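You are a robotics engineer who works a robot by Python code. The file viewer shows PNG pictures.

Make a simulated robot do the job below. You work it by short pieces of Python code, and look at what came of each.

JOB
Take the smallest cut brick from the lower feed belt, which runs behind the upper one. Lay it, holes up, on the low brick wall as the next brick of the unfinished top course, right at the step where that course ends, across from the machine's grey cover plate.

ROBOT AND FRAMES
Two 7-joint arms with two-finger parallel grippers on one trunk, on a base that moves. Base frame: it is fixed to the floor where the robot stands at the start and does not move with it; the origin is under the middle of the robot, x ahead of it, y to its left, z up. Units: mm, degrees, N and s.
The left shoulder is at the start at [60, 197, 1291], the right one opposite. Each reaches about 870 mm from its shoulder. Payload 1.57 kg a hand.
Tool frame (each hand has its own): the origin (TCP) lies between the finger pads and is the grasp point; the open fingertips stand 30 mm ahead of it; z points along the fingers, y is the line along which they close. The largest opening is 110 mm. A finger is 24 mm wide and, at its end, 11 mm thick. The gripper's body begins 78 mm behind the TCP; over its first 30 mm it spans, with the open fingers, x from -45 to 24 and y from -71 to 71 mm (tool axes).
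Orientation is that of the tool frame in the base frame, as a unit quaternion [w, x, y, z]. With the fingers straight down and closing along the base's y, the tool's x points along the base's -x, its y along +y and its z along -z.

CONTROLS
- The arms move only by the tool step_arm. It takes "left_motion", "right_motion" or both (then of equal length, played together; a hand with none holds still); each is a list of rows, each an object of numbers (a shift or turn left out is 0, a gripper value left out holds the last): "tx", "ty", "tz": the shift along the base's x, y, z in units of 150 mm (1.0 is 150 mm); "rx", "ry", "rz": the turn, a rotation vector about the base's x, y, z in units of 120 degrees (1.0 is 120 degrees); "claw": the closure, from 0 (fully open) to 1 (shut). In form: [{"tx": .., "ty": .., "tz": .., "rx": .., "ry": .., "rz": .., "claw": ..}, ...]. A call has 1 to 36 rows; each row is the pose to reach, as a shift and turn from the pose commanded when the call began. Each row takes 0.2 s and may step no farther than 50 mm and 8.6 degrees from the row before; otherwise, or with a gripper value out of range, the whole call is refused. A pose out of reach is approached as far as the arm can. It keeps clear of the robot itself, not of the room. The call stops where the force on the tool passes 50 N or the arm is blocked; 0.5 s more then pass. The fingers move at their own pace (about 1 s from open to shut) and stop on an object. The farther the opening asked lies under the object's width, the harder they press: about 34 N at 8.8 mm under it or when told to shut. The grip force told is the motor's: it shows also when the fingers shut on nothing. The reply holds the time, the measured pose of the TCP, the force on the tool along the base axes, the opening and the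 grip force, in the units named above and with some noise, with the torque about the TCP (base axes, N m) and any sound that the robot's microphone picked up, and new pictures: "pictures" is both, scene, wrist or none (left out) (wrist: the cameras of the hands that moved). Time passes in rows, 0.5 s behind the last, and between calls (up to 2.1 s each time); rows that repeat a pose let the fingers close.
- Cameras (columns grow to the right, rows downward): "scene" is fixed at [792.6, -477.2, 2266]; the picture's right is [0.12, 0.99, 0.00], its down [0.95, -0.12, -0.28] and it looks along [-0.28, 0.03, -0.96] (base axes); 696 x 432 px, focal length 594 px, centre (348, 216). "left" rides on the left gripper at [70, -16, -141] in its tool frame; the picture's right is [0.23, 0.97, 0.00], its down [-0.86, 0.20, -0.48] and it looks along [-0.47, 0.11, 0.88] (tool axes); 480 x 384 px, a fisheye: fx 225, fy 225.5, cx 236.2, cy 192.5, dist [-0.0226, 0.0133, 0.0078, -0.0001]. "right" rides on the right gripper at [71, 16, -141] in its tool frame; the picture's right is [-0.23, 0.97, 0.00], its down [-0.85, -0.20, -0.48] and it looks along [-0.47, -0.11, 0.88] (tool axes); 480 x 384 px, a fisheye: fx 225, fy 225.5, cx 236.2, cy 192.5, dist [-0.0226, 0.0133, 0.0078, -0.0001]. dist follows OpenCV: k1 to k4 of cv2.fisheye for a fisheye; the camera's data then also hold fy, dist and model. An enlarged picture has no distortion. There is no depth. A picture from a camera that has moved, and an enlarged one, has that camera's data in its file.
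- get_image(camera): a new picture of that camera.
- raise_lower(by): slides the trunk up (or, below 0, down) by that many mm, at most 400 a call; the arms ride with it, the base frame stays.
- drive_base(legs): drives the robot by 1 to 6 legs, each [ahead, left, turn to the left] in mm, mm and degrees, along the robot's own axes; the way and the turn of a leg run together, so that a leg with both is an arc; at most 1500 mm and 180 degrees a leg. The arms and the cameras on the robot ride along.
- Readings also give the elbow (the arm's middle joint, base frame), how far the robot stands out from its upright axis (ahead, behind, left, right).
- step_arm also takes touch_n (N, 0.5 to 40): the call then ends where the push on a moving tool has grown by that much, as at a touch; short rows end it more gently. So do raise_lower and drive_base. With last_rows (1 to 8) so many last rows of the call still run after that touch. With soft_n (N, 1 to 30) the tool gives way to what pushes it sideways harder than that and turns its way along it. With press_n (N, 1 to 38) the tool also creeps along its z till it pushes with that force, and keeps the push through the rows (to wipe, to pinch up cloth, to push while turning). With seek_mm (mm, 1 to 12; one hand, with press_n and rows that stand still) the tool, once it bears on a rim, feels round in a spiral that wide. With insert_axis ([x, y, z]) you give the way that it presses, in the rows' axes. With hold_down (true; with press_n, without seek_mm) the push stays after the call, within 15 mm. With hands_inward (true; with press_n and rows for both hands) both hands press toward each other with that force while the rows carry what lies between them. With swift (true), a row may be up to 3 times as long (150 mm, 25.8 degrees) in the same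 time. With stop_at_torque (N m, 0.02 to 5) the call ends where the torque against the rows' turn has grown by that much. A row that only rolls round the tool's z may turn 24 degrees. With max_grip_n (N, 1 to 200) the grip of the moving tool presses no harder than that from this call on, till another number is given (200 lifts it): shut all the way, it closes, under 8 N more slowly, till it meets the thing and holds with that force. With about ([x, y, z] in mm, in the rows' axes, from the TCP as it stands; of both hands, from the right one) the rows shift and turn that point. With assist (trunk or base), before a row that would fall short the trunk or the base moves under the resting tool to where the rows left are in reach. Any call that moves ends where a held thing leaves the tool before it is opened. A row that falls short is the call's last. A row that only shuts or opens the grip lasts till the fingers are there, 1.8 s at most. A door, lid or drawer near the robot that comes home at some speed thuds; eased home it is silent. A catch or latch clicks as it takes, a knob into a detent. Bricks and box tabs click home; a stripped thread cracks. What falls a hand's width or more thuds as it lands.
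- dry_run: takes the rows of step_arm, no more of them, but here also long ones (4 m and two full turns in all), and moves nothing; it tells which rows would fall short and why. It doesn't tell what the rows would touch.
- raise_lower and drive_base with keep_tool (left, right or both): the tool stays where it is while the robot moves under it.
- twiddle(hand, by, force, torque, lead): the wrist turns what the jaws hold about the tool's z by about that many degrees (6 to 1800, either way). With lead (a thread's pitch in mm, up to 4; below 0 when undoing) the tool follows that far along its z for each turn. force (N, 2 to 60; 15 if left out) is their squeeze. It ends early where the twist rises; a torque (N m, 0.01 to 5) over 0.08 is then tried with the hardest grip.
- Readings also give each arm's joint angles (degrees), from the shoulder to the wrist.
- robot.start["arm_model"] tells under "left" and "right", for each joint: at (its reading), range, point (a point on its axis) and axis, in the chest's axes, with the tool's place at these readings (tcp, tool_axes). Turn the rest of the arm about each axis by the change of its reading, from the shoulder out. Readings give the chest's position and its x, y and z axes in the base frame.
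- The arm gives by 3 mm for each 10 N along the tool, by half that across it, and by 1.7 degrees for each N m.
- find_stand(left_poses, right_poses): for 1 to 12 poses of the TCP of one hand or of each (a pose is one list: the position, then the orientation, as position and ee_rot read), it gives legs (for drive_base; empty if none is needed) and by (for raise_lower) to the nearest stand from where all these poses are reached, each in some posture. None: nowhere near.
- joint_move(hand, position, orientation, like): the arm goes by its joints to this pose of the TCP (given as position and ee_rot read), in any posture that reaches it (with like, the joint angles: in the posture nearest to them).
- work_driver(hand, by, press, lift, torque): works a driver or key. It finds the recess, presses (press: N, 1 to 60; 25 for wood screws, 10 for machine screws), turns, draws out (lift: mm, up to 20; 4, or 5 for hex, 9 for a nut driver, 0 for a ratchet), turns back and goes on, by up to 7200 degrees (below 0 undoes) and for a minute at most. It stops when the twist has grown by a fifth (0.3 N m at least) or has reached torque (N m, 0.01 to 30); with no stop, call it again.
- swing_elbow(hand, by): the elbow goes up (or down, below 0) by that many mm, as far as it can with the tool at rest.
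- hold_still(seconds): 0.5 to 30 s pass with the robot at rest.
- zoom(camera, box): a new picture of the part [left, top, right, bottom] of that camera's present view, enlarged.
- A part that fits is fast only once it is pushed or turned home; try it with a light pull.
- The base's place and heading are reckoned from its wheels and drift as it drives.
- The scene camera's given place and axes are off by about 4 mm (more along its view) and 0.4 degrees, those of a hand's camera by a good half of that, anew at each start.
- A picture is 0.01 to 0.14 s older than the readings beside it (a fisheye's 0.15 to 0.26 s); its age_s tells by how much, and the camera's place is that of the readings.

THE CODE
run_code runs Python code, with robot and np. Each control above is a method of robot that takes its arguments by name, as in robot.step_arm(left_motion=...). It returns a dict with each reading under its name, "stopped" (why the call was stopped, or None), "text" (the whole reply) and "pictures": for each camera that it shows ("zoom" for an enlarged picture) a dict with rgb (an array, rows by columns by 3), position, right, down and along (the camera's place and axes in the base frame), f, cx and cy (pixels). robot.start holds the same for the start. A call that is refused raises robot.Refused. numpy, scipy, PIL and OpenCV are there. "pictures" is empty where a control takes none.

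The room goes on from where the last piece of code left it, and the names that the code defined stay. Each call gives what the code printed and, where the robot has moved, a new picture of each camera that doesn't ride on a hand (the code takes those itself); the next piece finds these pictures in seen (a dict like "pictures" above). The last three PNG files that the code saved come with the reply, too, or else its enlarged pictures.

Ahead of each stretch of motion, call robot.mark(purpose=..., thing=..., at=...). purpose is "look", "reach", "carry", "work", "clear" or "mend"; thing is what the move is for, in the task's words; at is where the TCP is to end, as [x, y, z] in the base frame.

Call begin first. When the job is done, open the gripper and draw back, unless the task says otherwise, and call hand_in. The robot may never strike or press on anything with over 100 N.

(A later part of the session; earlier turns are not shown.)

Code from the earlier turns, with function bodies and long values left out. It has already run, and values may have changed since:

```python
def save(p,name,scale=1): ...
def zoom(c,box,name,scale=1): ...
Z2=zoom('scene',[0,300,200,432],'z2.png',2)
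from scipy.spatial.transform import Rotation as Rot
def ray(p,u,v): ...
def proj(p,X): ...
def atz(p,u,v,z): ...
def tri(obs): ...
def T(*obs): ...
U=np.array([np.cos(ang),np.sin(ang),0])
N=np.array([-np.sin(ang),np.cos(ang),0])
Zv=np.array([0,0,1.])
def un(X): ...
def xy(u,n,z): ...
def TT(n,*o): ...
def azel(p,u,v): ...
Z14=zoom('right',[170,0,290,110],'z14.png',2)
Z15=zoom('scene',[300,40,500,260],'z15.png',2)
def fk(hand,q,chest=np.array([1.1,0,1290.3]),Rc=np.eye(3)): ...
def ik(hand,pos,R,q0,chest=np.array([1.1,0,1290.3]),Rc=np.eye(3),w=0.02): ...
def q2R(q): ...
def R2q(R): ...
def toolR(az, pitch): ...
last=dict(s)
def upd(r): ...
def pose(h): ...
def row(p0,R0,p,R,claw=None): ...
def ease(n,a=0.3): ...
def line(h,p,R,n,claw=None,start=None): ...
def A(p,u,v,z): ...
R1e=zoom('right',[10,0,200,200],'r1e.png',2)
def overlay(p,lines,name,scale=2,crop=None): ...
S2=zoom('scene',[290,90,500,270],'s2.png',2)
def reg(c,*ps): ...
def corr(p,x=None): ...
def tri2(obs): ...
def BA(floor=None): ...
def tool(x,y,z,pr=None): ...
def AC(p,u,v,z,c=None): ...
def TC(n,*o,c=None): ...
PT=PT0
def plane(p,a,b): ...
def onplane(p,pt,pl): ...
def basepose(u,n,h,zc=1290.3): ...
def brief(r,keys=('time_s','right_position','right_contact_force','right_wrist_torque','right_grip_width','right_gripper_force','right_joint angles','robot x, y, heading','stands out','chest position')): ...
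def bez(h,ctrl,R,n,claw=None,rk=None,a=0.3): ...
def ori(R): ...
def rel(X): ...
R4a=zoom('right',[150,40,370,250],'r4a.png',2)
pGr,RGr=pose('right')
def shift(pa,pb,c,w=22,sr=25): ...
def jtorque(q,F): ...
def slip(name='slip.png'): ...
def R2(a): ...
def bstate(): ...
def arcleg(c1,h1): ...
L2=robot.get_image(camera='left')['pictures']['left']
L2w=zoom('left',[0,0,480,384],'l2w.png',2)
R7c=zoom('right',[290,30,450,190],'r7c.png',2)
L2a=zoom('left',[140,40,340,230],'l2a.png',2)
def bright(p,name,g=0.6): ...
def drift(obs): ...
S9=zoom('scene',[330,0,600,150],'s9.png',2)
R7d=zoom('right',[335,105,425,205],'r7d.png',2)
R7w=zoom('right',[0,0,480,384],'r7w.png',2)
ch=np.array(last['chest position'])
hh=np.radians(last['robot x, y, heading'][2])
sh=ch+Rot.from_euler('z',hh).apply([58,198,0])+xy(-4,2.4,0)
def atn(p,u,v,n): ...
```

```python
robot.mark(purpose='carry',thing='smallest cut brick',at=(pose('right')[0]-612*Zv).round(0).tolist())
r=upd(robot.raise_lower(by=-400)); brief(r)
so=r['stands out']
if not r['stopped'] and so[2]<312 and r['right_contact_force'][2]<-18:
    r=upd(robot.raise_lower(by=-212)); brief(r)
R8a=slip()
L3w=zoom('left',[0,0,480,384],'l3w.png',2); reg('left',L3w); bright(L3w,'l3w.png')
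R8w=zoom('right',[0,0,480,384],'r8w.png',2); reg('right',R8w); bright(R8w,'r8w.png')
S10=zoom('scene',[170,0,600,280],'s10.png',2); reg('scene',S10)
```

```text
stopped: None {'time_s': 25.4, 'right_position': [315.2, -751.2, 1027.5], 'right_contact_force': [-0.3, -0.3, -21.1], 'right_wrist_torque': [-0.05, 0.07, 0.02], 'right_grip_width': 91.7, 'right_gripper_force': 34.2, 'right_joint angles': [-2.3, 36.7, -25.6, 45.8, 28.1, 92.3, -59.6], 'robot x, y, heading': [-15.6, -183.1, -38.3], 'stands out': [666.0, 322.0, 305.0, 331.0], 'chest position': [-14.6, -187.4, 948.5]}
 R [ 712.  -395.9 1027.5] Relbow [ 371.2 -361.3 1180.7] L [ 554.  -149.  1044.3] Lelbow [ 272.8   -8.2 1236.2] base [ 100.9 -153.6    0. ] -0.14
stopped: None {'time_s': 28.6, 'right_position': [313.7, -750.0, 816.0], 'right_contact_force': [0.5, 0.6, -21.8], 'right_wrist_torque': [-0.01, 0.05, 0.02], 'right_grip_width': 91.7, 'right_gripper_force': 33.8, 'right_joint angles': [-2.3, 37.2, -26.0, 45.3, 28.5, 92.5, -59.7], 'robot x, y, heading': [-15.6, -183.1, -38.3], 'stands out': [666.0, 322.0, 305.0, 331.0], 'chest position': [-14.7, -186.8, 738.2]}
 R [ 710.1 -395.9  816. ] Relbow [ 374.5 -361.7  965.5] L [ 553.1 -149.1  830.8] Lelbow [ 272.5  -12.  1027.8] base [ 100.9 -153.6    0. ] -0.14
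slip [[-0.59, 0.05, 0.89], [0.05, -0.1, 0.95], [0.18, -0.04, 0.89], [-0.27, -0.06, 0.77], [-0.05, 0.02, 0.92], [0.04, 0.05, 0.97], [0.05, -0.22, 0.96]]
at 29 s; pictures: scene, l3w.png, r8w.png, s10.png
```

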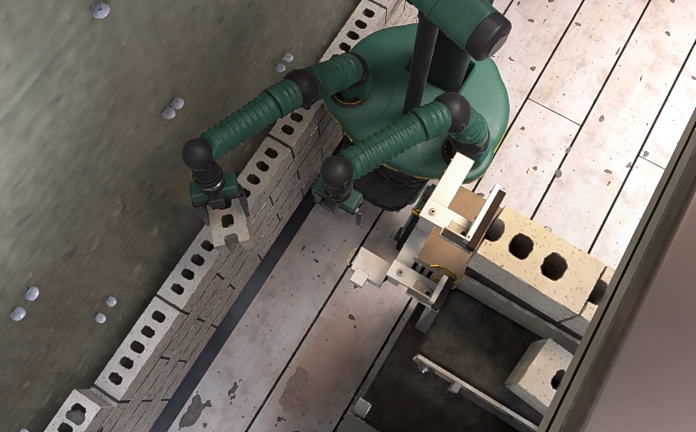

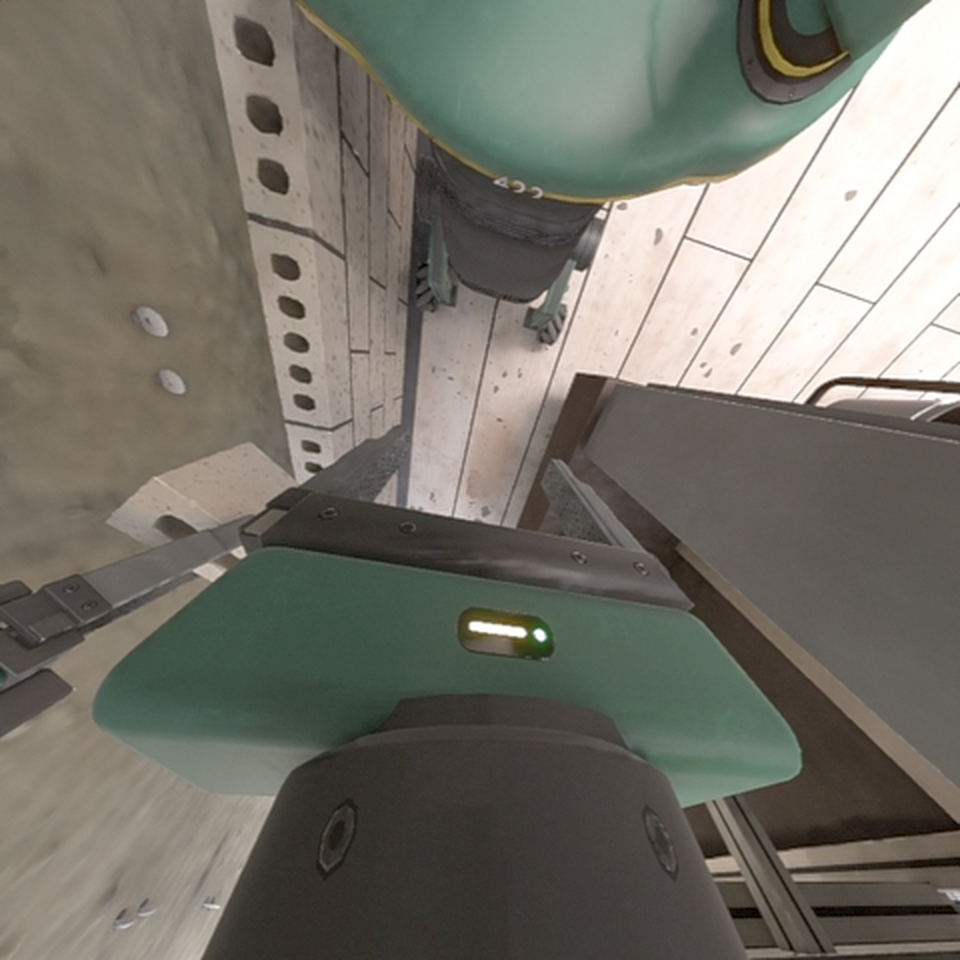

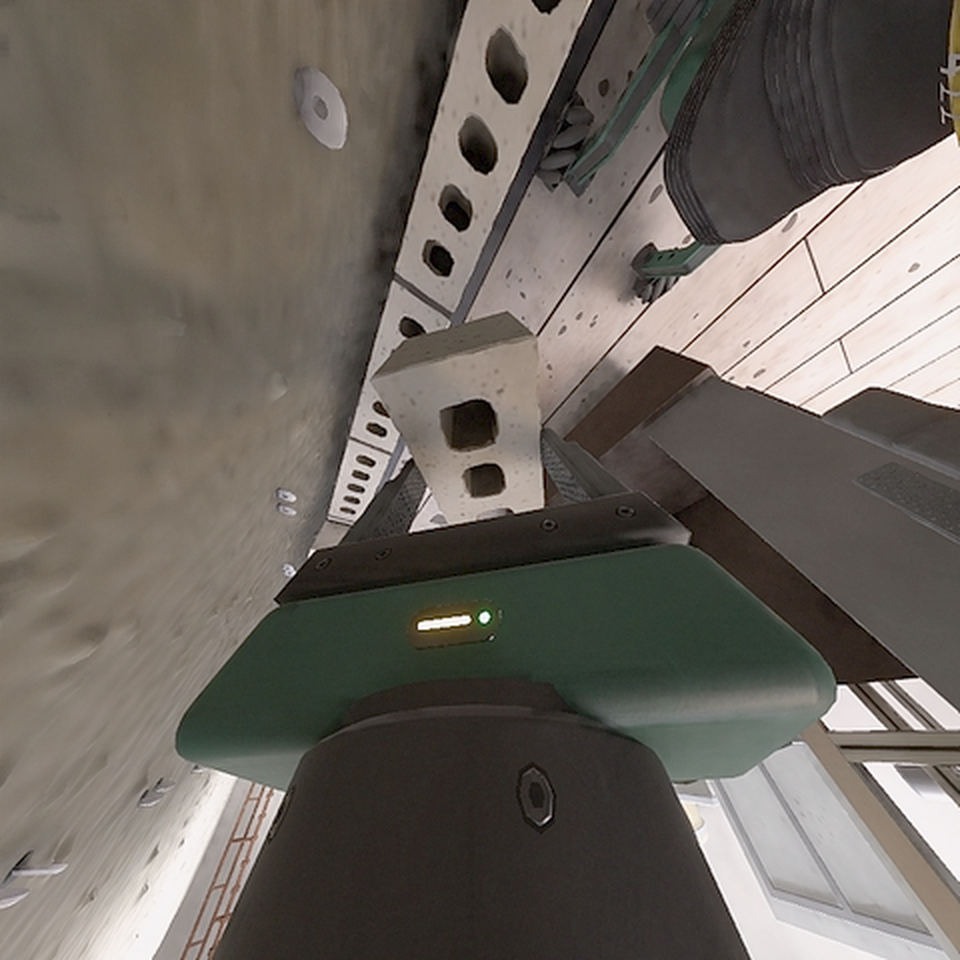

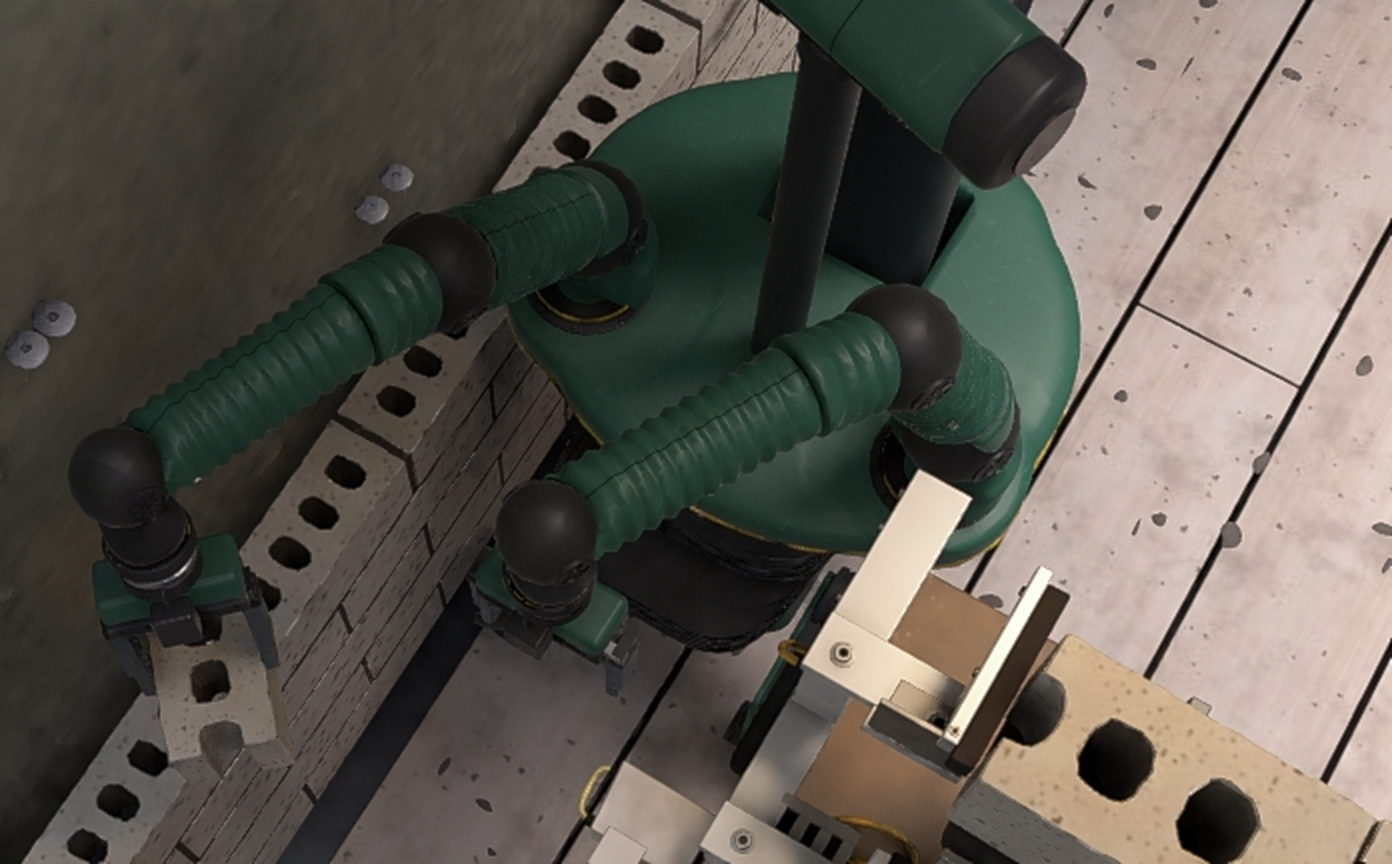

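```python
print('pole',atn(S10,778,345,-153),atn(S10,828,70,-153))
for z in (1100,1150,1200,1250,1300,1350): print(z,AC(S10,1048,140,z),AC(S10,990,188,z),AC(S10,1085,85,z),'seam',AC(S10,845,25,z))
print('chest left',AC(S10,1040,462,598),AC(S10,1079,340,598),'right',AC(S10,512,335,598))
print('left elbow edge',AC(S10,945,395,1028))
S11=zoom('scene',[370,0,540,110],'s11.png',2); reg('scene',S11); bright(S11,'s11.png')
R8b=zoom('right',[90,120,190,250],'r8b.png',2); reg('right',R8b); bright(R8b,'r8b.png',.8)
```

```text
pole [ 118.  -153.   611.7] [ 141.1 -153.  1101.4]
1100 [ 109.   12. 1100.] [ 165.7   -5.8 1100. ] [  54.1   14.2 1100. ] seam [ 100.1 -161.2 1100. ]
1150 [ 143.5   16.2 1150. ] [ 197.7   -0.8 1150. ] [  90.9   18.4 1150. ] seam [ 134.9 -149.6 1150. ]
1200 [ 177.9   20.5 1200. ] [ 229.7    4.2 1200. ] [ 127.7   22.5 1200. ] seam [ 169.7 -138.  1200. ]
1250 [ 212.3   24.7 1250. ] [ 261.7    9.2 1250. ] [ 164.4   26.6 1250. ] seam [ 204.5 -126.3 1250. ]
1300 [ 246.8   28.9 1300. ] [ 293.7   14.2 1300. ] [ 201.2   30.8 1300. ] seam [ 239.3 -114.7 1300. ]
1350 [ 281.2   33.1 1350. ] [ 325.8   19.2 1350. ] [ 238.    34.9 1350. ] seam [ 274.2 -103.1 1350. ]
chest left [ 88.5 127.4 598. ] [-49.2 100.5 598. ] right [ 239.9 -389.5  598. ]
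left elbow edge [ 289.7   38.8 1028. ]
at 29 s; pictures: s11.png, r8b.png
```

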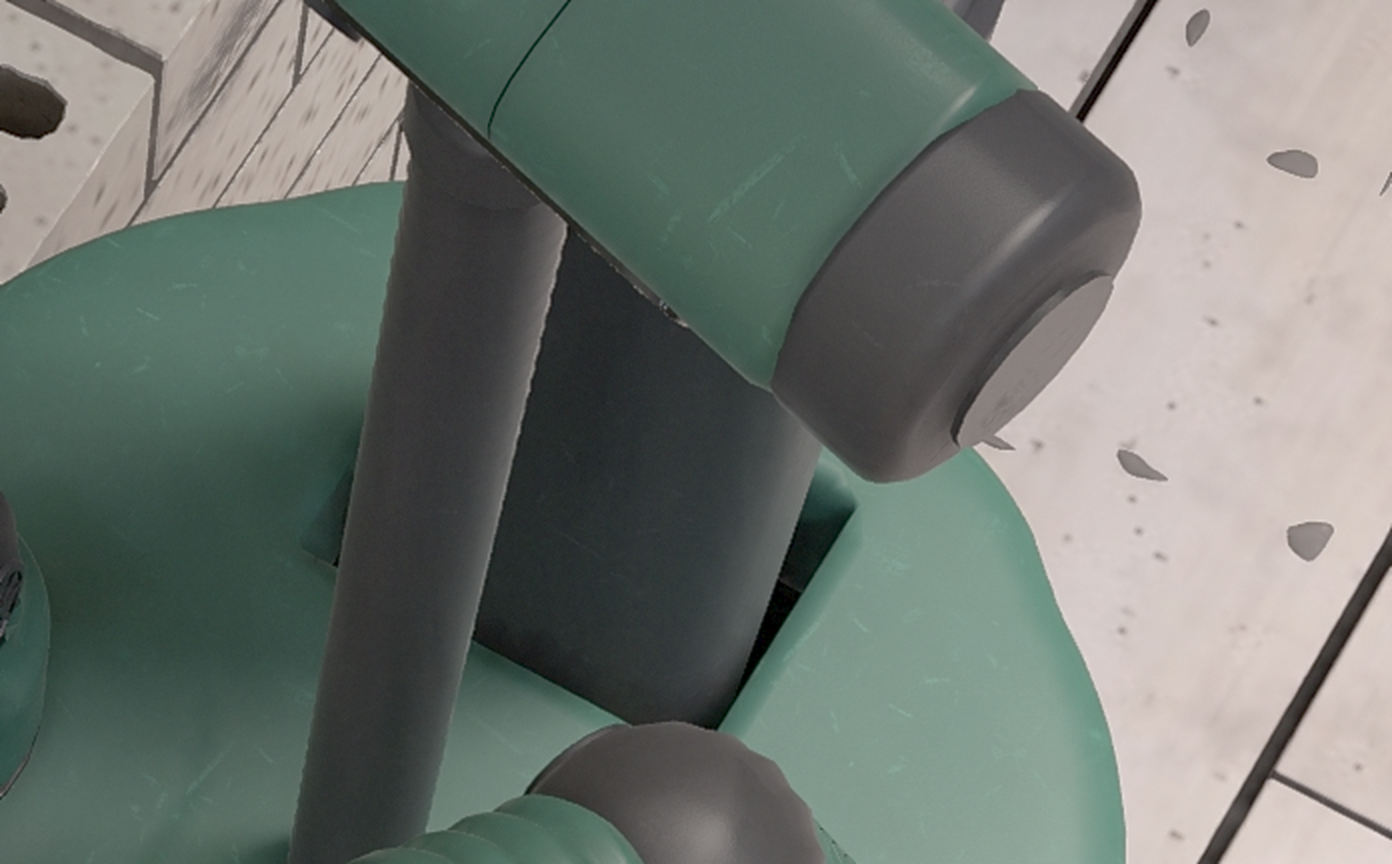

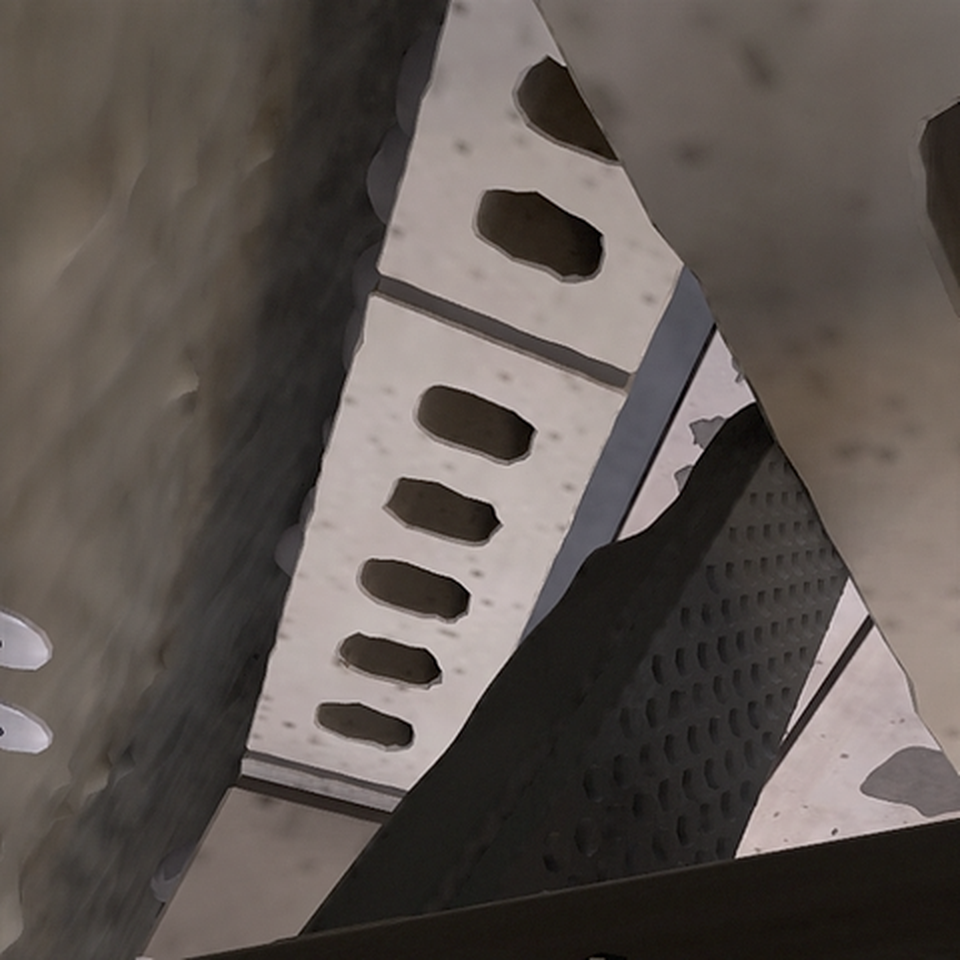

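```python
for z in (1100,1125,1150): print(z,[AC(S11,*pt,z).tolist() for pt in[(335,0),(490,132),(770,385),(870,480),(1035,360),(1030,90),(565,0)]])
print('sensor near side',TC('s',(S2,540,754),(R1e,762,305)),TC('cable plug',(S2,513,765),(R1e,745,297)))
D=drift([('h1',R8b,(364,725)),('h3',R8b,(413,589)),('h5',R8b,(475,424)),('f3',L3w,(503,378)),('f7',L3w,(497,436)),('f6',L3w,(441,377))])
for n,a,b in [('h1',(756,515),(364,725)),('h3',(900,309),(413,589)),('h5',(1039,108),(475,424)),('c back',(617,548),(246,748)),('step bot back',(589,584),(232,787))]:
    TC(n,(Z2,*a),(R8b,*b))
c,Rc=basepose(552,-156,0,738)
for z in (700,607):
    q,e=ik('right',xy(1211,-484,z),toolR(0,15),[10,40,0,50,0,80,0],c,Rc); print('at wall',q.round(0),e,jtorque(q,21.5))
```

```text
1100 [[110.1, -219.1, 1100.0], [125.7, -158.5, 1100.0], [157.5, -49.8, 1100.0], [169.8, -11.2, 1100.0], [111.3, 11.1, 1100.0], [32.5, -31.0, 1100.0], [75.4, -161.4, 1100.0]]
1125 [[127.3, -212.0, 1125.0], [142.6, -152.8, 1125.0], [173.6, -46.4, 1125.0], [185.8, -8.6, 1125.0], [128.5, 13.2, 1125.0], [51.3, -28.0, 1125.0], [93.3, -155.6, 1125.0]]
1150 [[144.5, -205.0, 1150.0], [159.5, -147.0, 1150.0], [189.8, -42.9, 1150.0], [201.7, -6.0, 1150.0], [145.7, 15.4, 1150.0], [70.2, -24.9, 1150.0], [111.2, -149.8, 1150.0]]
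s [ 679.2   -5.9 1160.4] [0.4, 0.4]
cable plug [ 687.3  -11.3 1160.1] [1.6, 1.6]
sensor near side [ 530.4 -424.3 1160.4] [ 533.4 -433.6 1160.1]
h1 [1241.  -484.7] [  0.1 -10.8]
h3 [1136.7 -483.9] [  0.  -10.4]
h5 [1032.4 -483.2] [ 0.  -9.1]
f3 [513.1 -50.2] [16.  -5.9]
f7 [687.4 -22.5] [74.9  2.8]
f6 [ 572.9 -253.5] [  5.9 -41.9]
true base [  80.8 -162.4] 1.42 odo [ 100.9 -153.6] -0.14
h1 [1242.9 -491.   496.5] [5.1, 5.1]
h3 [1138.4 -490.   496.7] [4.9, 4.9]
h5 [1033.8 -488.8  497.3] [4.1, 4.1]
c back [1285.7 -535.4  496.3] [5.4, 5.4]
step bot back [1301.9 -533.6  507.8] [6.6, 6.6]
at wall [ 15.  45.   3.  52.   1.  69. -14.] 0.003052723663654842 [ 0.  13.2  0.5  8.   0.3  1.3  0. ]
at wall [ 16.  48.   4.  64.   1.  54. -14.] 0.007168761141712479 [ 0.  13.2  0.6  7.8  0.3  1.3  0. ]
at 29 s; pictures: none, as the robot has not moved
```

```python
L3a=zoom('left',[140,50,320,230],'l3a.png',2); reg('left',L3a)
overlay(corr(L3a),[([PT[n]],'red') for n in('f3','f5','f6','f7','f8','f9','f10','f11')],'l3a.png')
R8c=zoom('right',[240,0,360,110],'r8c.png',2); reg('right',R8c)
overlay(corr(R8c),[([PT[n]],'red') for n in('f3','f5','f6','f7','f8','f9','f10','f11')],'r8c.png')
```

```text
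at 29 s; pictures: l3a.png, r8c.png
```

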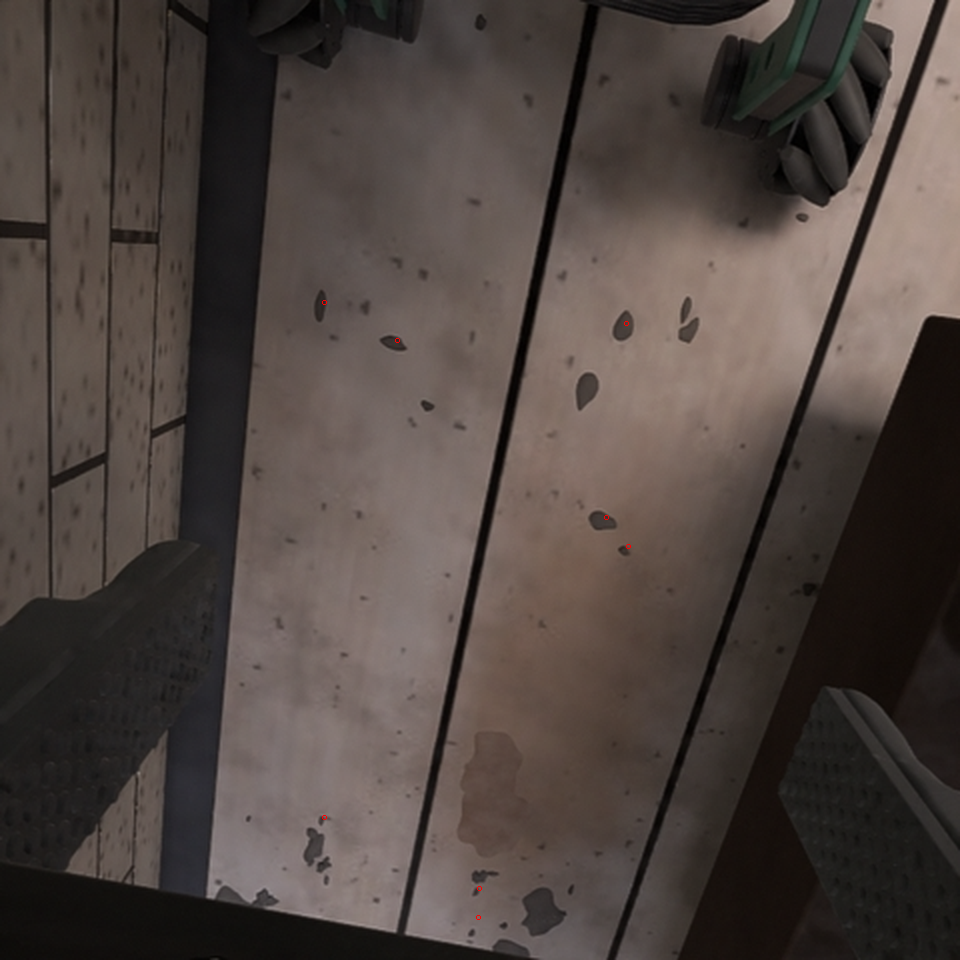

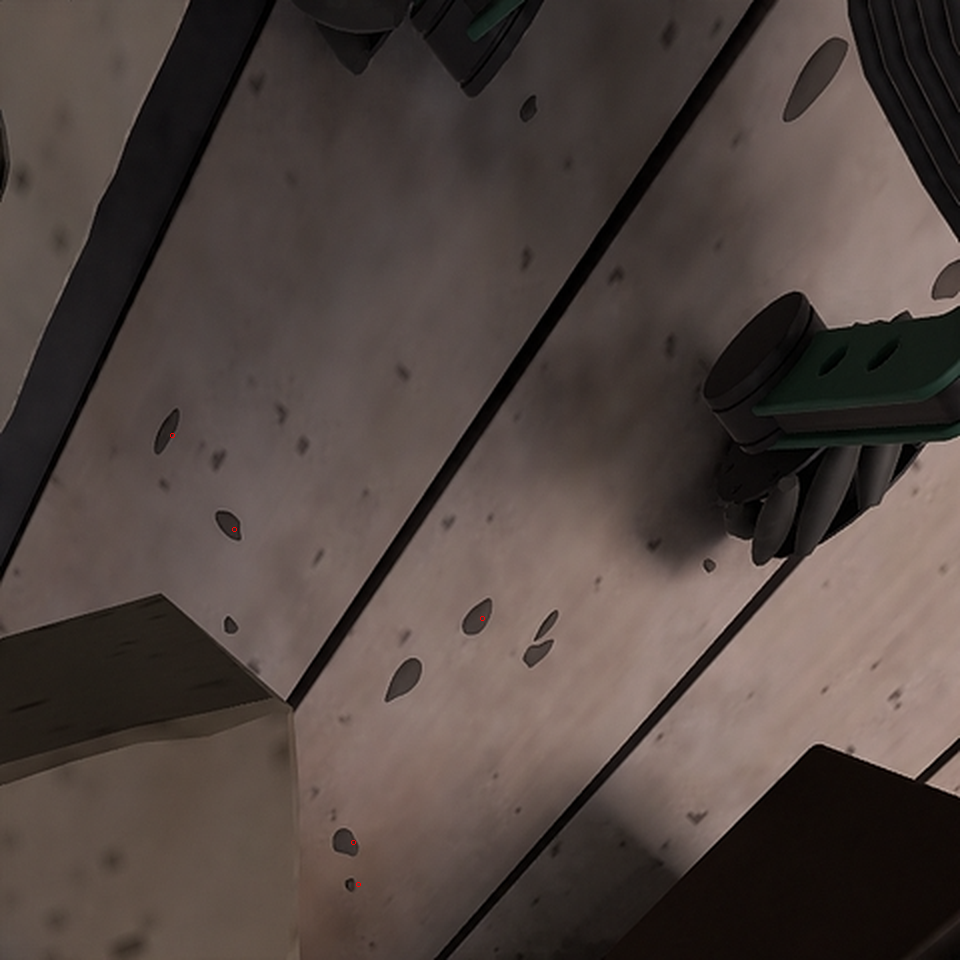

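```python
D=drift([('f3',L3a,(623,326)),('f5',L3a,(320,305)),('f6',L3a,(393,343)),('f7',L3a,(602,520)),('f10',L3a,(322,820)),('f9',L3a,(476,891)),('f5',R8c,(167,432)),('f7',R8c,(345,842)),('h1',R8b,(364,725)),('h5',R8b,(475,424))])
robot.mark(purpose='carry',thing='smallest cut brick',at=(pose('right')[0]+445*U-7*N).round(0).tolist())
r=upd(robot.drive_base(legs=[[445,-7,0]])); brief(r); print(ori(pose('right')[1]))
R9a=slip()
R9w=zoom('right',[0,0,480,384],'r9w.png',2); reg('right',R9w); bright(R9w,'r9w.png',.8)
S12=zoom('scene',[250,150,520,330],'s12.png',2); reg('scene',S12)
L4w=zoom('left',[0,0,480,384],'l4w.png',2); reg('left',L4w); bright(L4w,'l4w.png',.8)
```

```text
f3 [513.1 -50.2] [ 2.7 -3. ]
f5 [ 556.2 -323.3] [ 2.9 -3.4]
f6 [ 572.9 -253.5] [ 2.9 -3.6]
f7 [687.4 -22.5] [ 3.7 -3.8]
f10 [1099.3 -255.4] [ 3.8 -2.9]
f9 [1159.7  -57. ] [ 4.5 -3.5]
f5 [ 556.2 -323.3] [ 0.5 -4.8]
f7 [687.4 -22.5] [ 3.1 -6.9]
h1 [1241.  -484.7] [  0.1 -10.8]
h5 [1032.4 -483.2] [ 0.  -9.1]
true base [  98.1 -152.3] 0.17 odo [ 100.9 -153.6] -0.14
stopped: None {'time_s': 31.6, 'right_position': [660.1, -1039.1, 814.5], 'right_contact_force': [-0.5, 0.0, -21.9], 'right_wrist_torque': [-0.05, 0.05, -0.01], 'right_grip_width': 91.7, 'right_gripper_force': 34.1, 'right_joint angles': [-2.4, 37.1, -26.0, 45.7, 28.5, 92.2, -59.8], 'robot x, y, heading': [334.6, -471.6, -38.8], 'stands out': [666.0, 321.0, 304.0, 331.0], 'chest position': [333.6, -476.0, 737.7]}
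 R [1161.1 -409.1  814.5] Relbow [ 822.8 -374.6  969.4] L [1004.5 -161.8  830.5] Lelbow [ 726.   -21.  1027.5] base [ 554.5 -164.1    0. ] -0.64
[44.19 14.74  0.14]
slip [[-0.33, -0.11, 0.83], [0.12, -0.1, 0.94], [0.06, 0.01, 0.86], [-0.27, -0.1, 0.73], [-0.26, -0.09, 0.95], [-0.02, 0.02, 0.95], [0.05, -0.24, 0.97]]
at 32 s; pictures: scene, r9w.png, s12.png, l4w.png
```

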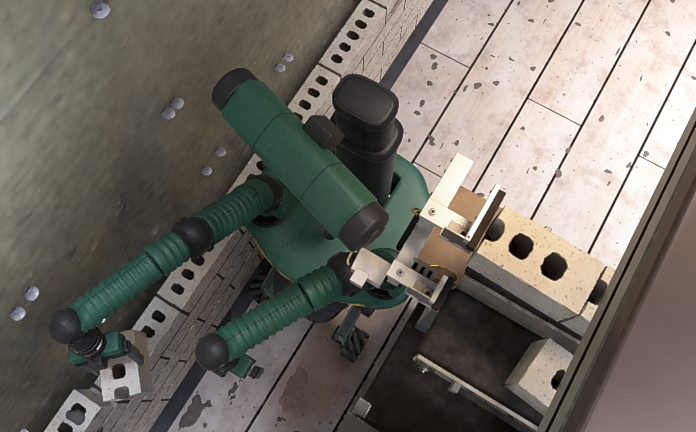

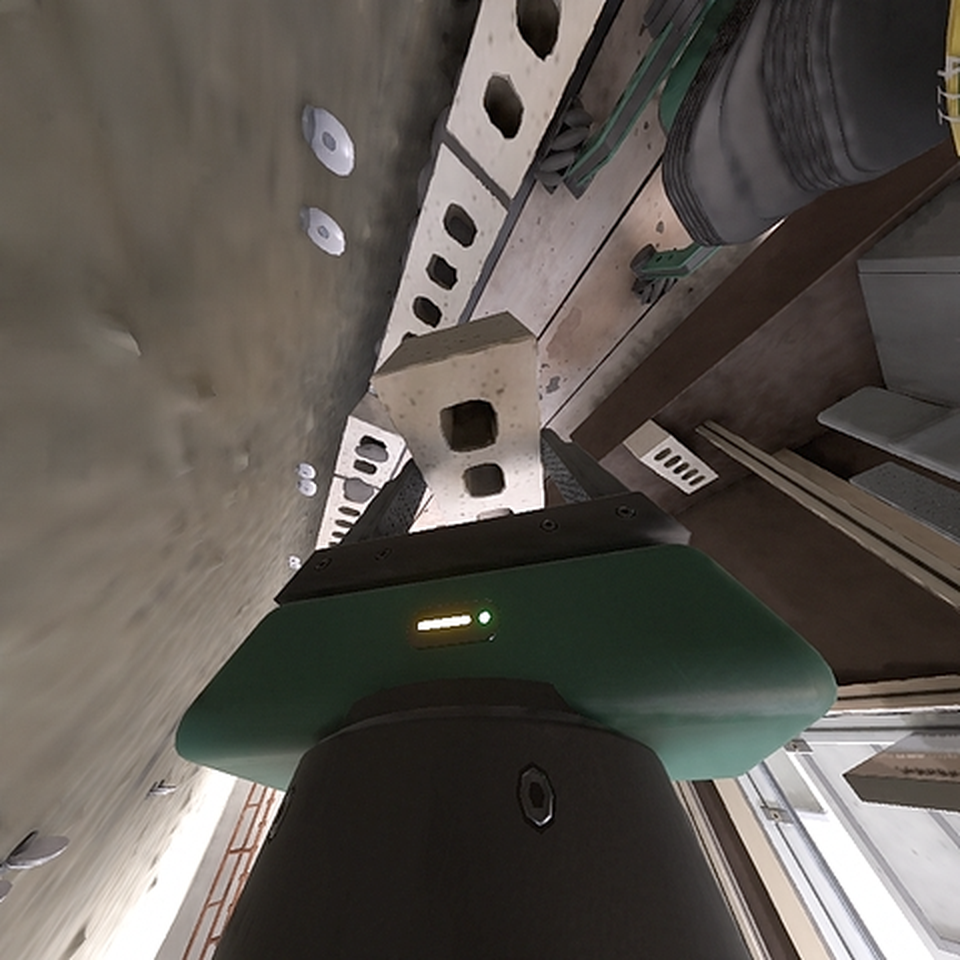

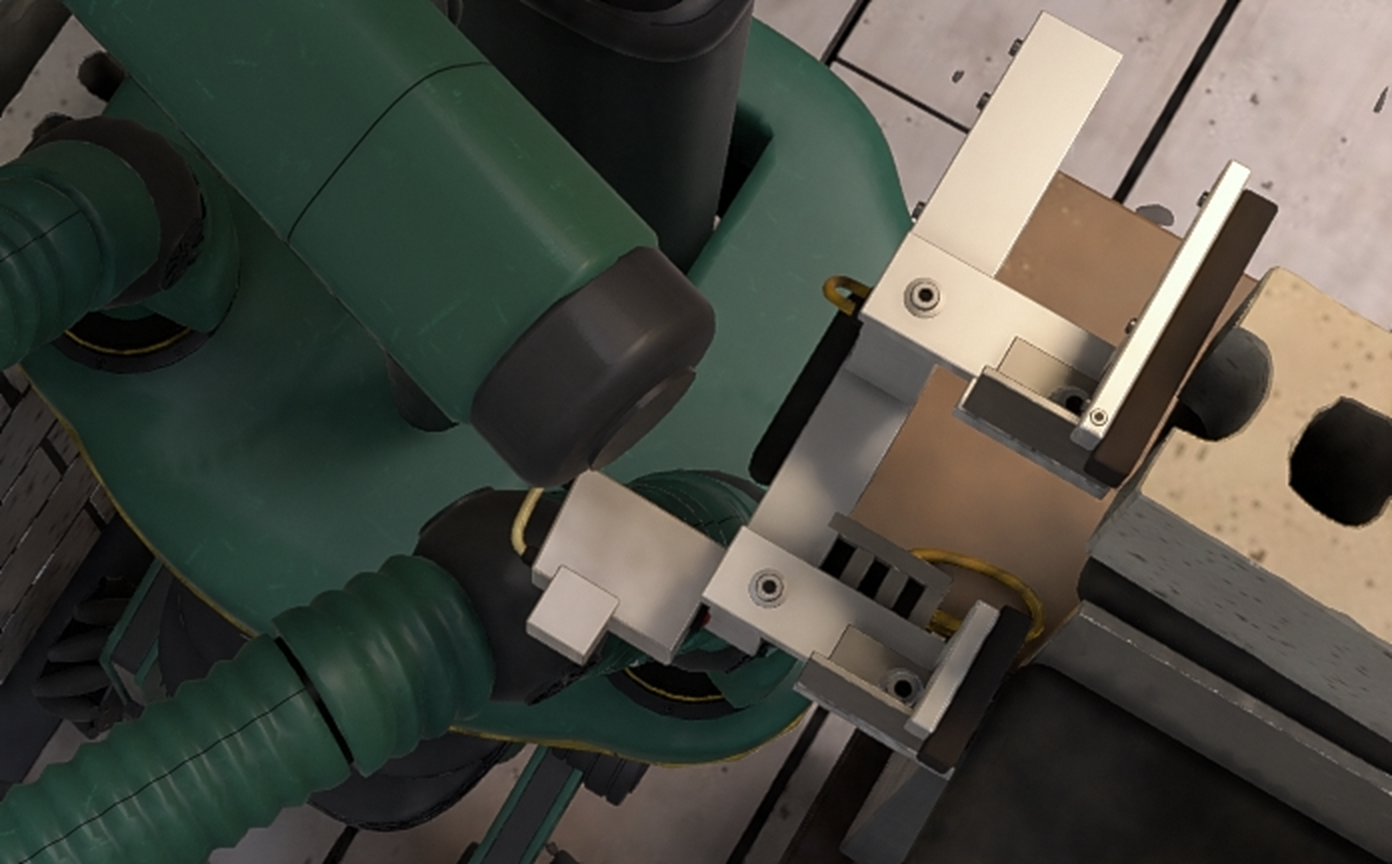

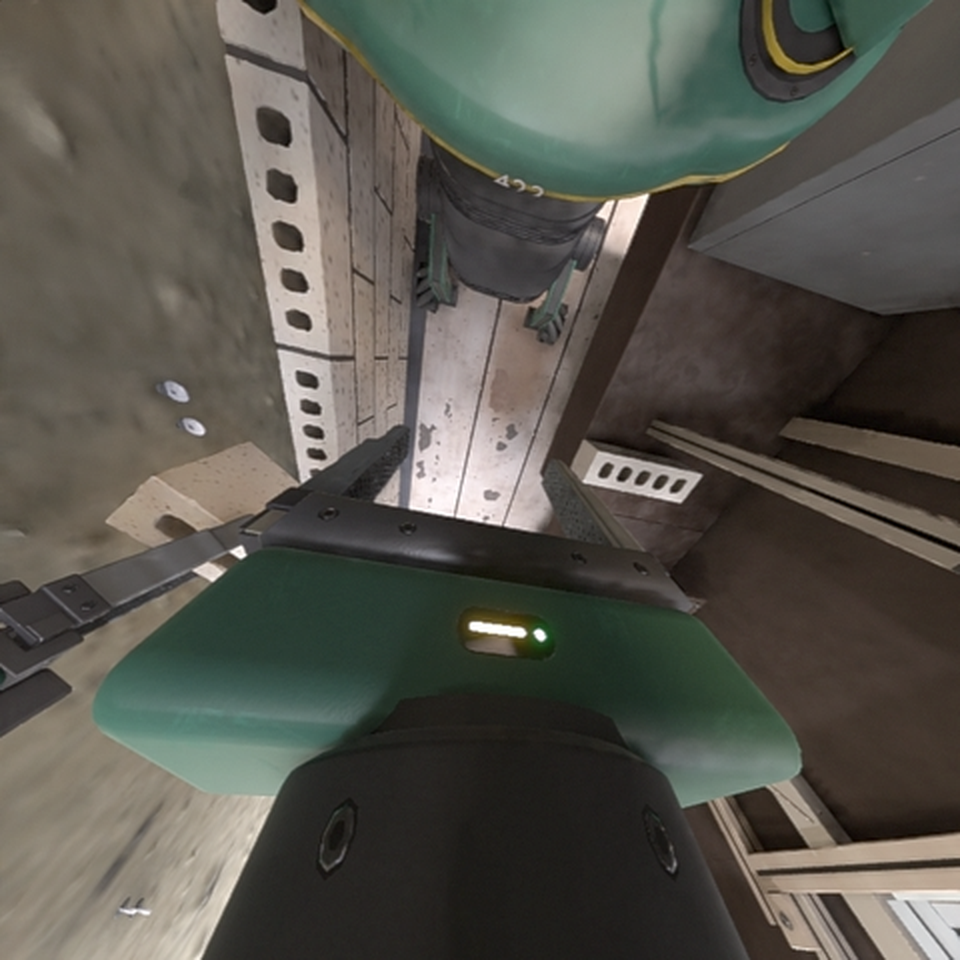

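```python
print(r['chest axes'], [l for l in r['text'].split('\n') if 'sound' in l or 'bump' in l])
q11=dict(corr(S11)); q11['position']=q11['position']+xy(453.6+1,-10.5,0); q12=corr(S12)
for n,a,b in [('disc',(1035,360),(645,418)),('seam front',(490,132),(288,238)),('cap front',(770,385),(471,418)),('cap back',(1030,90),(650,247)),('corner',(878,483),(543,487))]:
    X,e=T((q11,*a),(q12,*b)); print(n,un(X),e)
R9b=zoom('right',[85,85,185,225],'r9b.png',2); reg('right',R9b)
R9c=zoom('right',[130,0,260,90],'r9c.png',2); reg('right',R9c)
S13=zoom('scene',[20,290,220,432],'s13.png',2); reg('scene',S13)
```

```text
[[0.7779, -0.6284, -0.0059], [0.6284, 0.7779, 0.0022], [0.0032, -0.0054, 1.0]] []
disc [ 672.9   13.5 1255.7] [0.4, 0.4]
seam front [ 680.8 -136.4 1249.5] [1.7, 1.7]
cap front [ 702.9  -42.5 1240.5] [1.5, 1.5]
cap back [ 621.5  -17.9 1278. ] [2.0, 2.0]
corner [ 710.6   -6.7 1235.9] [1.2, 1.2]
at 32 s; pictures: r9b.png, r9c.png, s13.png
```

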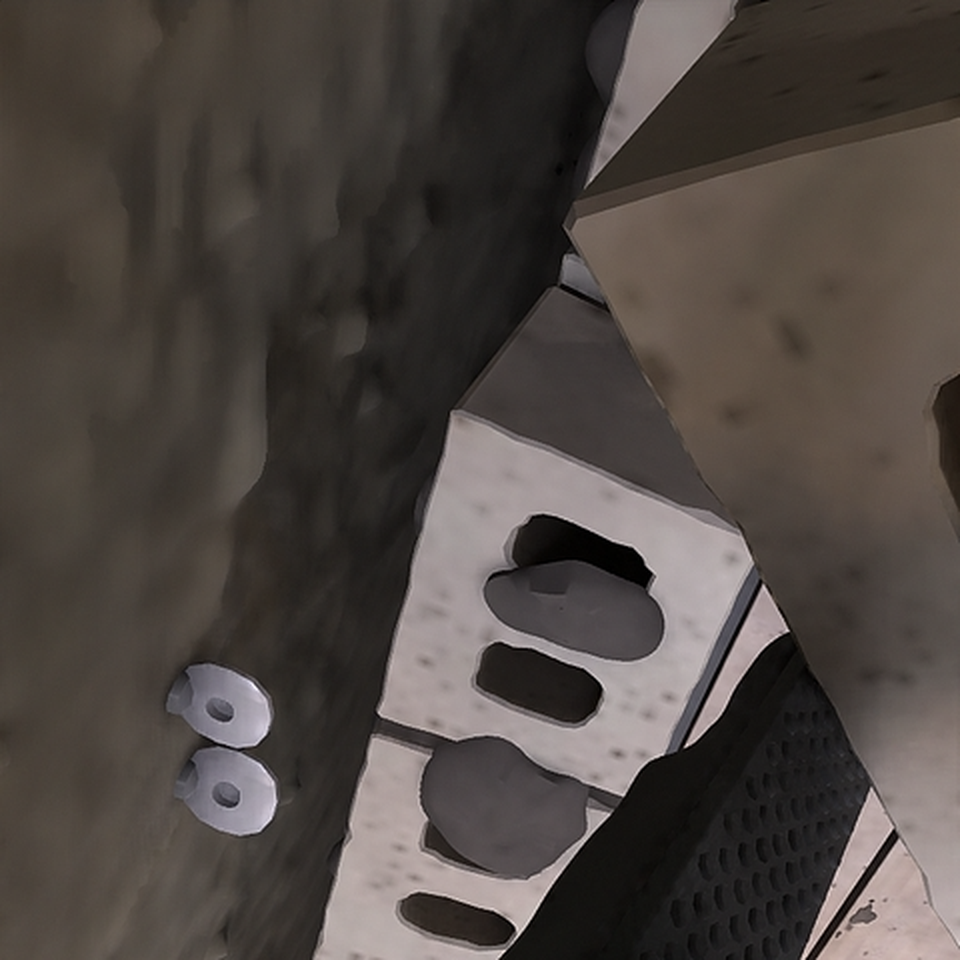

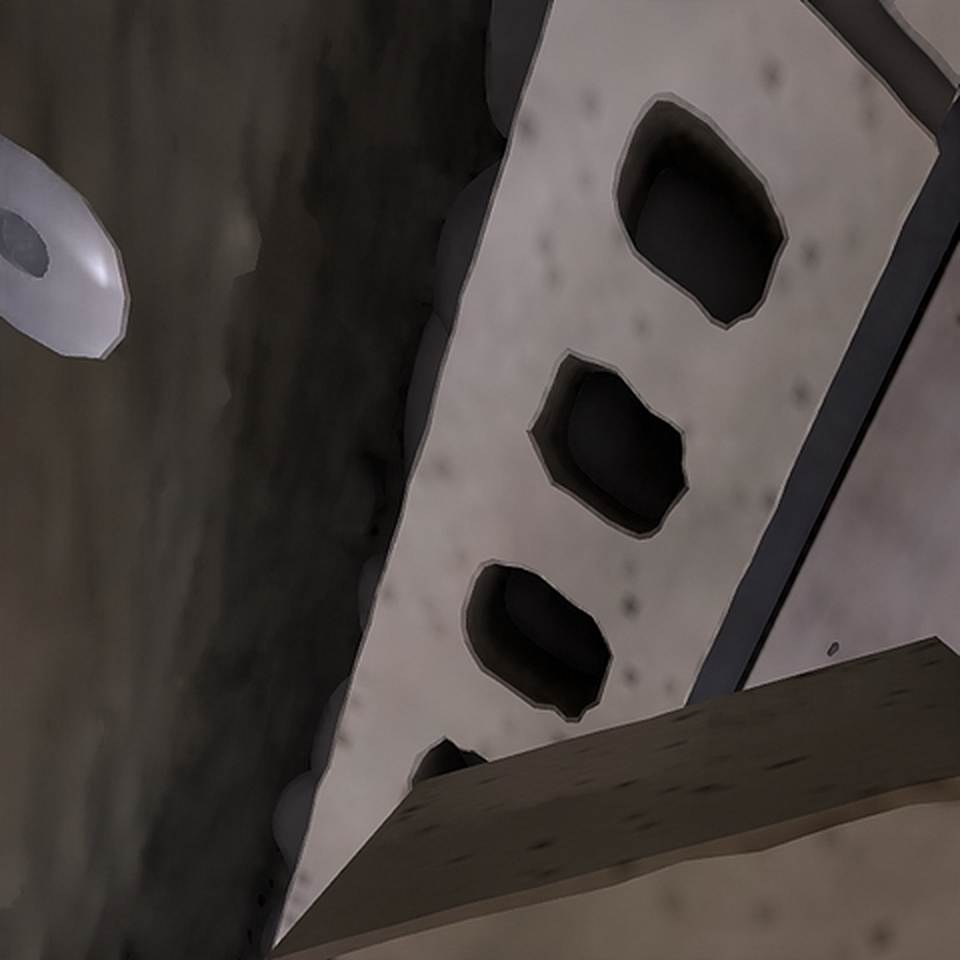

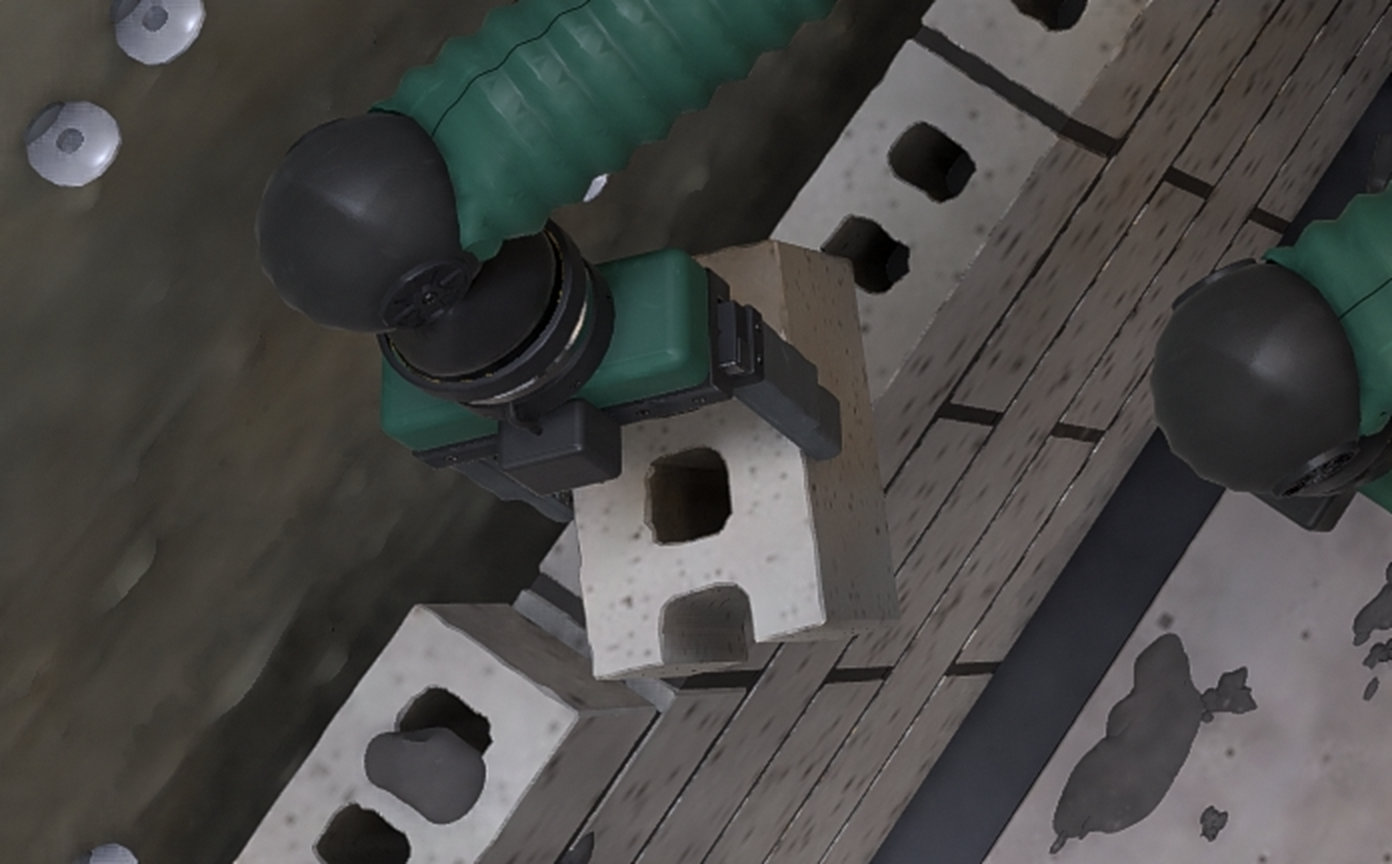

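```python
for z in (496,500,504):
    print(z,'holes',[AC(R9c,*pt,z).tolist() for pt in[(700,210),(608,444),(537,640)]])
    print('  back',[AC(R9c,*pt,z).tolist() for pt in[(552,0),(412,470),(270,945)]],AC(R9b,563,256,z),'front',[AC(R9c,*pt,z).tolist() for pt in[(940,152),(812,425),(686,705)]])
    print('  step top',[AC(R9b,*pt,z+101).tolist() for pt in[(452,410),(742,528),(378,714),(752,562),(665,755),(317,958)]],'bottom',AC(R9b,553,287,z+9))
for n,a,b in [('h5',(475,424),(700,210)),('h4',(443,511),(608,444)),('h3',(413,589),(537,640)),('corner',(628,392),(940,152))]:
    TC(n,(R8b,*a),(R9c,*b))
TC('step bottom',(R8b,232,787),(R9b,553,287))
print('scene: ',un(PT['h5']),un(PT['h3']),un(PT['top back']),un(PT['top front']))
# held brick in tool frame (from the grasp picture)
q=corr(R4a); BT={}
for n,pt in [('near R',(3,395)),('near L',(537,257)),('far L',(557,802)),('far R',(255,860)),('mid L',(548,560)),('mid R',(135,642))]:
    X=atz(q,pt[0]/2-.25,pt[1]/2-.25,1299.3); d=X-pGr; BT[n]=RGr.T@d; h_=np.cross(RGr[:,1],Zv); print(n,np.round([d@h_,d@RGr[:,1],d[2]],1))
```

```text
496 holes [[1039.9, -491.3, 496.0], [1092.9, -493.1, 496.0], [1145.3, -493.3, 496.0]]
  back [[1028.8, -536.6, 496.0], [1126.7, -538.6, 496.0], [1277.2, -541.8, 496.0]] [1305.  -541.8  496. ] front [[999.2, -443.6, 496.0], [1059.4, -445.1, 496.0], [1136.8, -445.7, 496.0]]
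  step top [[1313.2, -542.3, 597.0], [1312.0, -457.0, 597.0], [1447.3, -543.5, 597.0], [1323.0, -450.1, 597.0], [1420.9, -450.4, 597.0], [1605.6, -545.5, 597.0]] bottom [1312.9 -540.8  505. ]
500 holes [[1040.2, -491.1, 500.0], [1092.8, -492.9, 500.0], [1144.7, -493.1, 500.0]]
  back [[1029.3, -536.0, 500.0], [1126.3, -538.0, 500.0], [1275.3, -541.2, 500.0]] [1303.  -541.2  500. ] front [[999.9, -443.8, 500.0], [1059.5, -445.4, 500.0], [1136.2, -445.9, 500.0]]
  step top [[1310.4, -541.5, 601.0], [1309.2, -457.1, 601.0], [1442.9, -542.6, 601.0], [1320.1, -450.3, 601.0], [1416.8, -450.7, 601.0], [1599.3, -544.6, 601.0]] bottom [1310.7 -540.1  509. ]
504 holes [[1040.6, -490.9, 504.0], [1092.6, -492.6, 504.0], [1144.1, -492.8, 504.0]]
  back [[1029.7, -535.4, 504.0], [1125.8, -537.4, 504.0], [1273.5, -540.5, 504.0]] [1300.9 -540.5  504. ] front [[1000.6, -444.0, 504.0], [1059.7, -445.6, 504.0], [1135.7, -446.1, 504.0]]
  step top [[1307.6, -540.6, 605.0], [1306.4, -457.3, 605.0], [1438.5, -541.8, 605.0], [1317.2, -450.5, 605.0], [1412.7, -450.9, 605.0], [1593.0, -543.7, 605.0]] bottom [1308.5 -539.5  513. ]
h5 [1039.6 -492.2  493.6] [0.8, 0.8]
h4 [1093.  -493.5  493. ] [0.3, 0.3]
h3 [1145.7 -494.2  493. ] [0.8, 0.8]
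corner [ 998.3 -444.6  490.9] [1.4, 1.4]
step bottom [1314.  -541.2  503. ] [0.0, 0.0]
scene:  [1032.4 -483.2  501.3] [1136.7 -483.9  500.7] [1303.3 -529.7  600.5] [1301.9 -438.5  601.9]
near R [-70.5 -47.8 -15.1]
near L [-69.3  44.8 -15.1]
far L [ 70.9  43.4 -15.1]
far R [ 71.5 -48.9 -15.1]
mid L [-12.1  44.2 -15.1]
mid R [-15.1 -48.6 -15.1]
at 32 s; pictures: none, as the robot has not moved
```

```python
pP=xy(1207,-492.5,628); RP=toolR(-0.6,14.85)
rows,pts=bez('right',[xy(1195,-490,765),pP],RP,15,rk=lambda k:min(1,k*1.3))
d=robot.dry_run(right_motion=rows)['text']; print(d)
if d.startswith('every row'):
    robot.mark(purpose='carry',thing='smallest cut brick',at=xy(1221,-493,605).round(0).tolist())
    r=upd(robot.step_arm(right_motion=rows)); brief(r); print(ori(pose('right')[1]))
    R10a=slip()
    R10=robot.get_image(camera='right')['pictures']['right']; save(R10,'r10.png',2)
    R10b=zoom('right',[125,0,315,140],'r10b.png',2); reg('right',R10,R10b)
    S14=zoom('scene',[30,320,200,432],'s14.png',2); reg('scene',S14)
```

```text
every row is in reach
stopped: None {'time_s': 35.6, 'right_position': [645.6, -1136.0, 628.1], 'right_contact_force': [0.4, 0.2, -21.8], 'right_wrist_torque': [0.01, 0.04, -0.01], 'right_grip_width': 91.7, 'right_gripper_force': 34.4, 'right_joint angles': [-4.9, 49.0, -34.2, 63.5, 33.8, 61.4, -29.8], 'robot x, y, heading': [334.4, -471.4, -38.8], 'stands out': [685.0, 321.0, 304.0, 382.0], 'chest position': [333.3, -476.3, 737.2]}
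 R [1209.5 -494.3  628.1] Relbow [ 863.1 -364.5  920. ] L [1004.3 -162.   830.4] Lelbow [ 726.   -21.  1027.5] base [ 554.2 -164.     0. ] -0.64
[-0.43 14.64  0.26]
slip [[2.34, -0.86, 0.85], [0.12, -0.1, 0.93], [0.18, -0.07, 0.89], [0.13, -0.11, 0.8], [-0.24, -0.1, 0.95], [0.01, 0.03, 0.94], [0.04, -0.2, 0.95]]
at 36 s; pictures: scene, r10.png, r10b.png, s14.png
```

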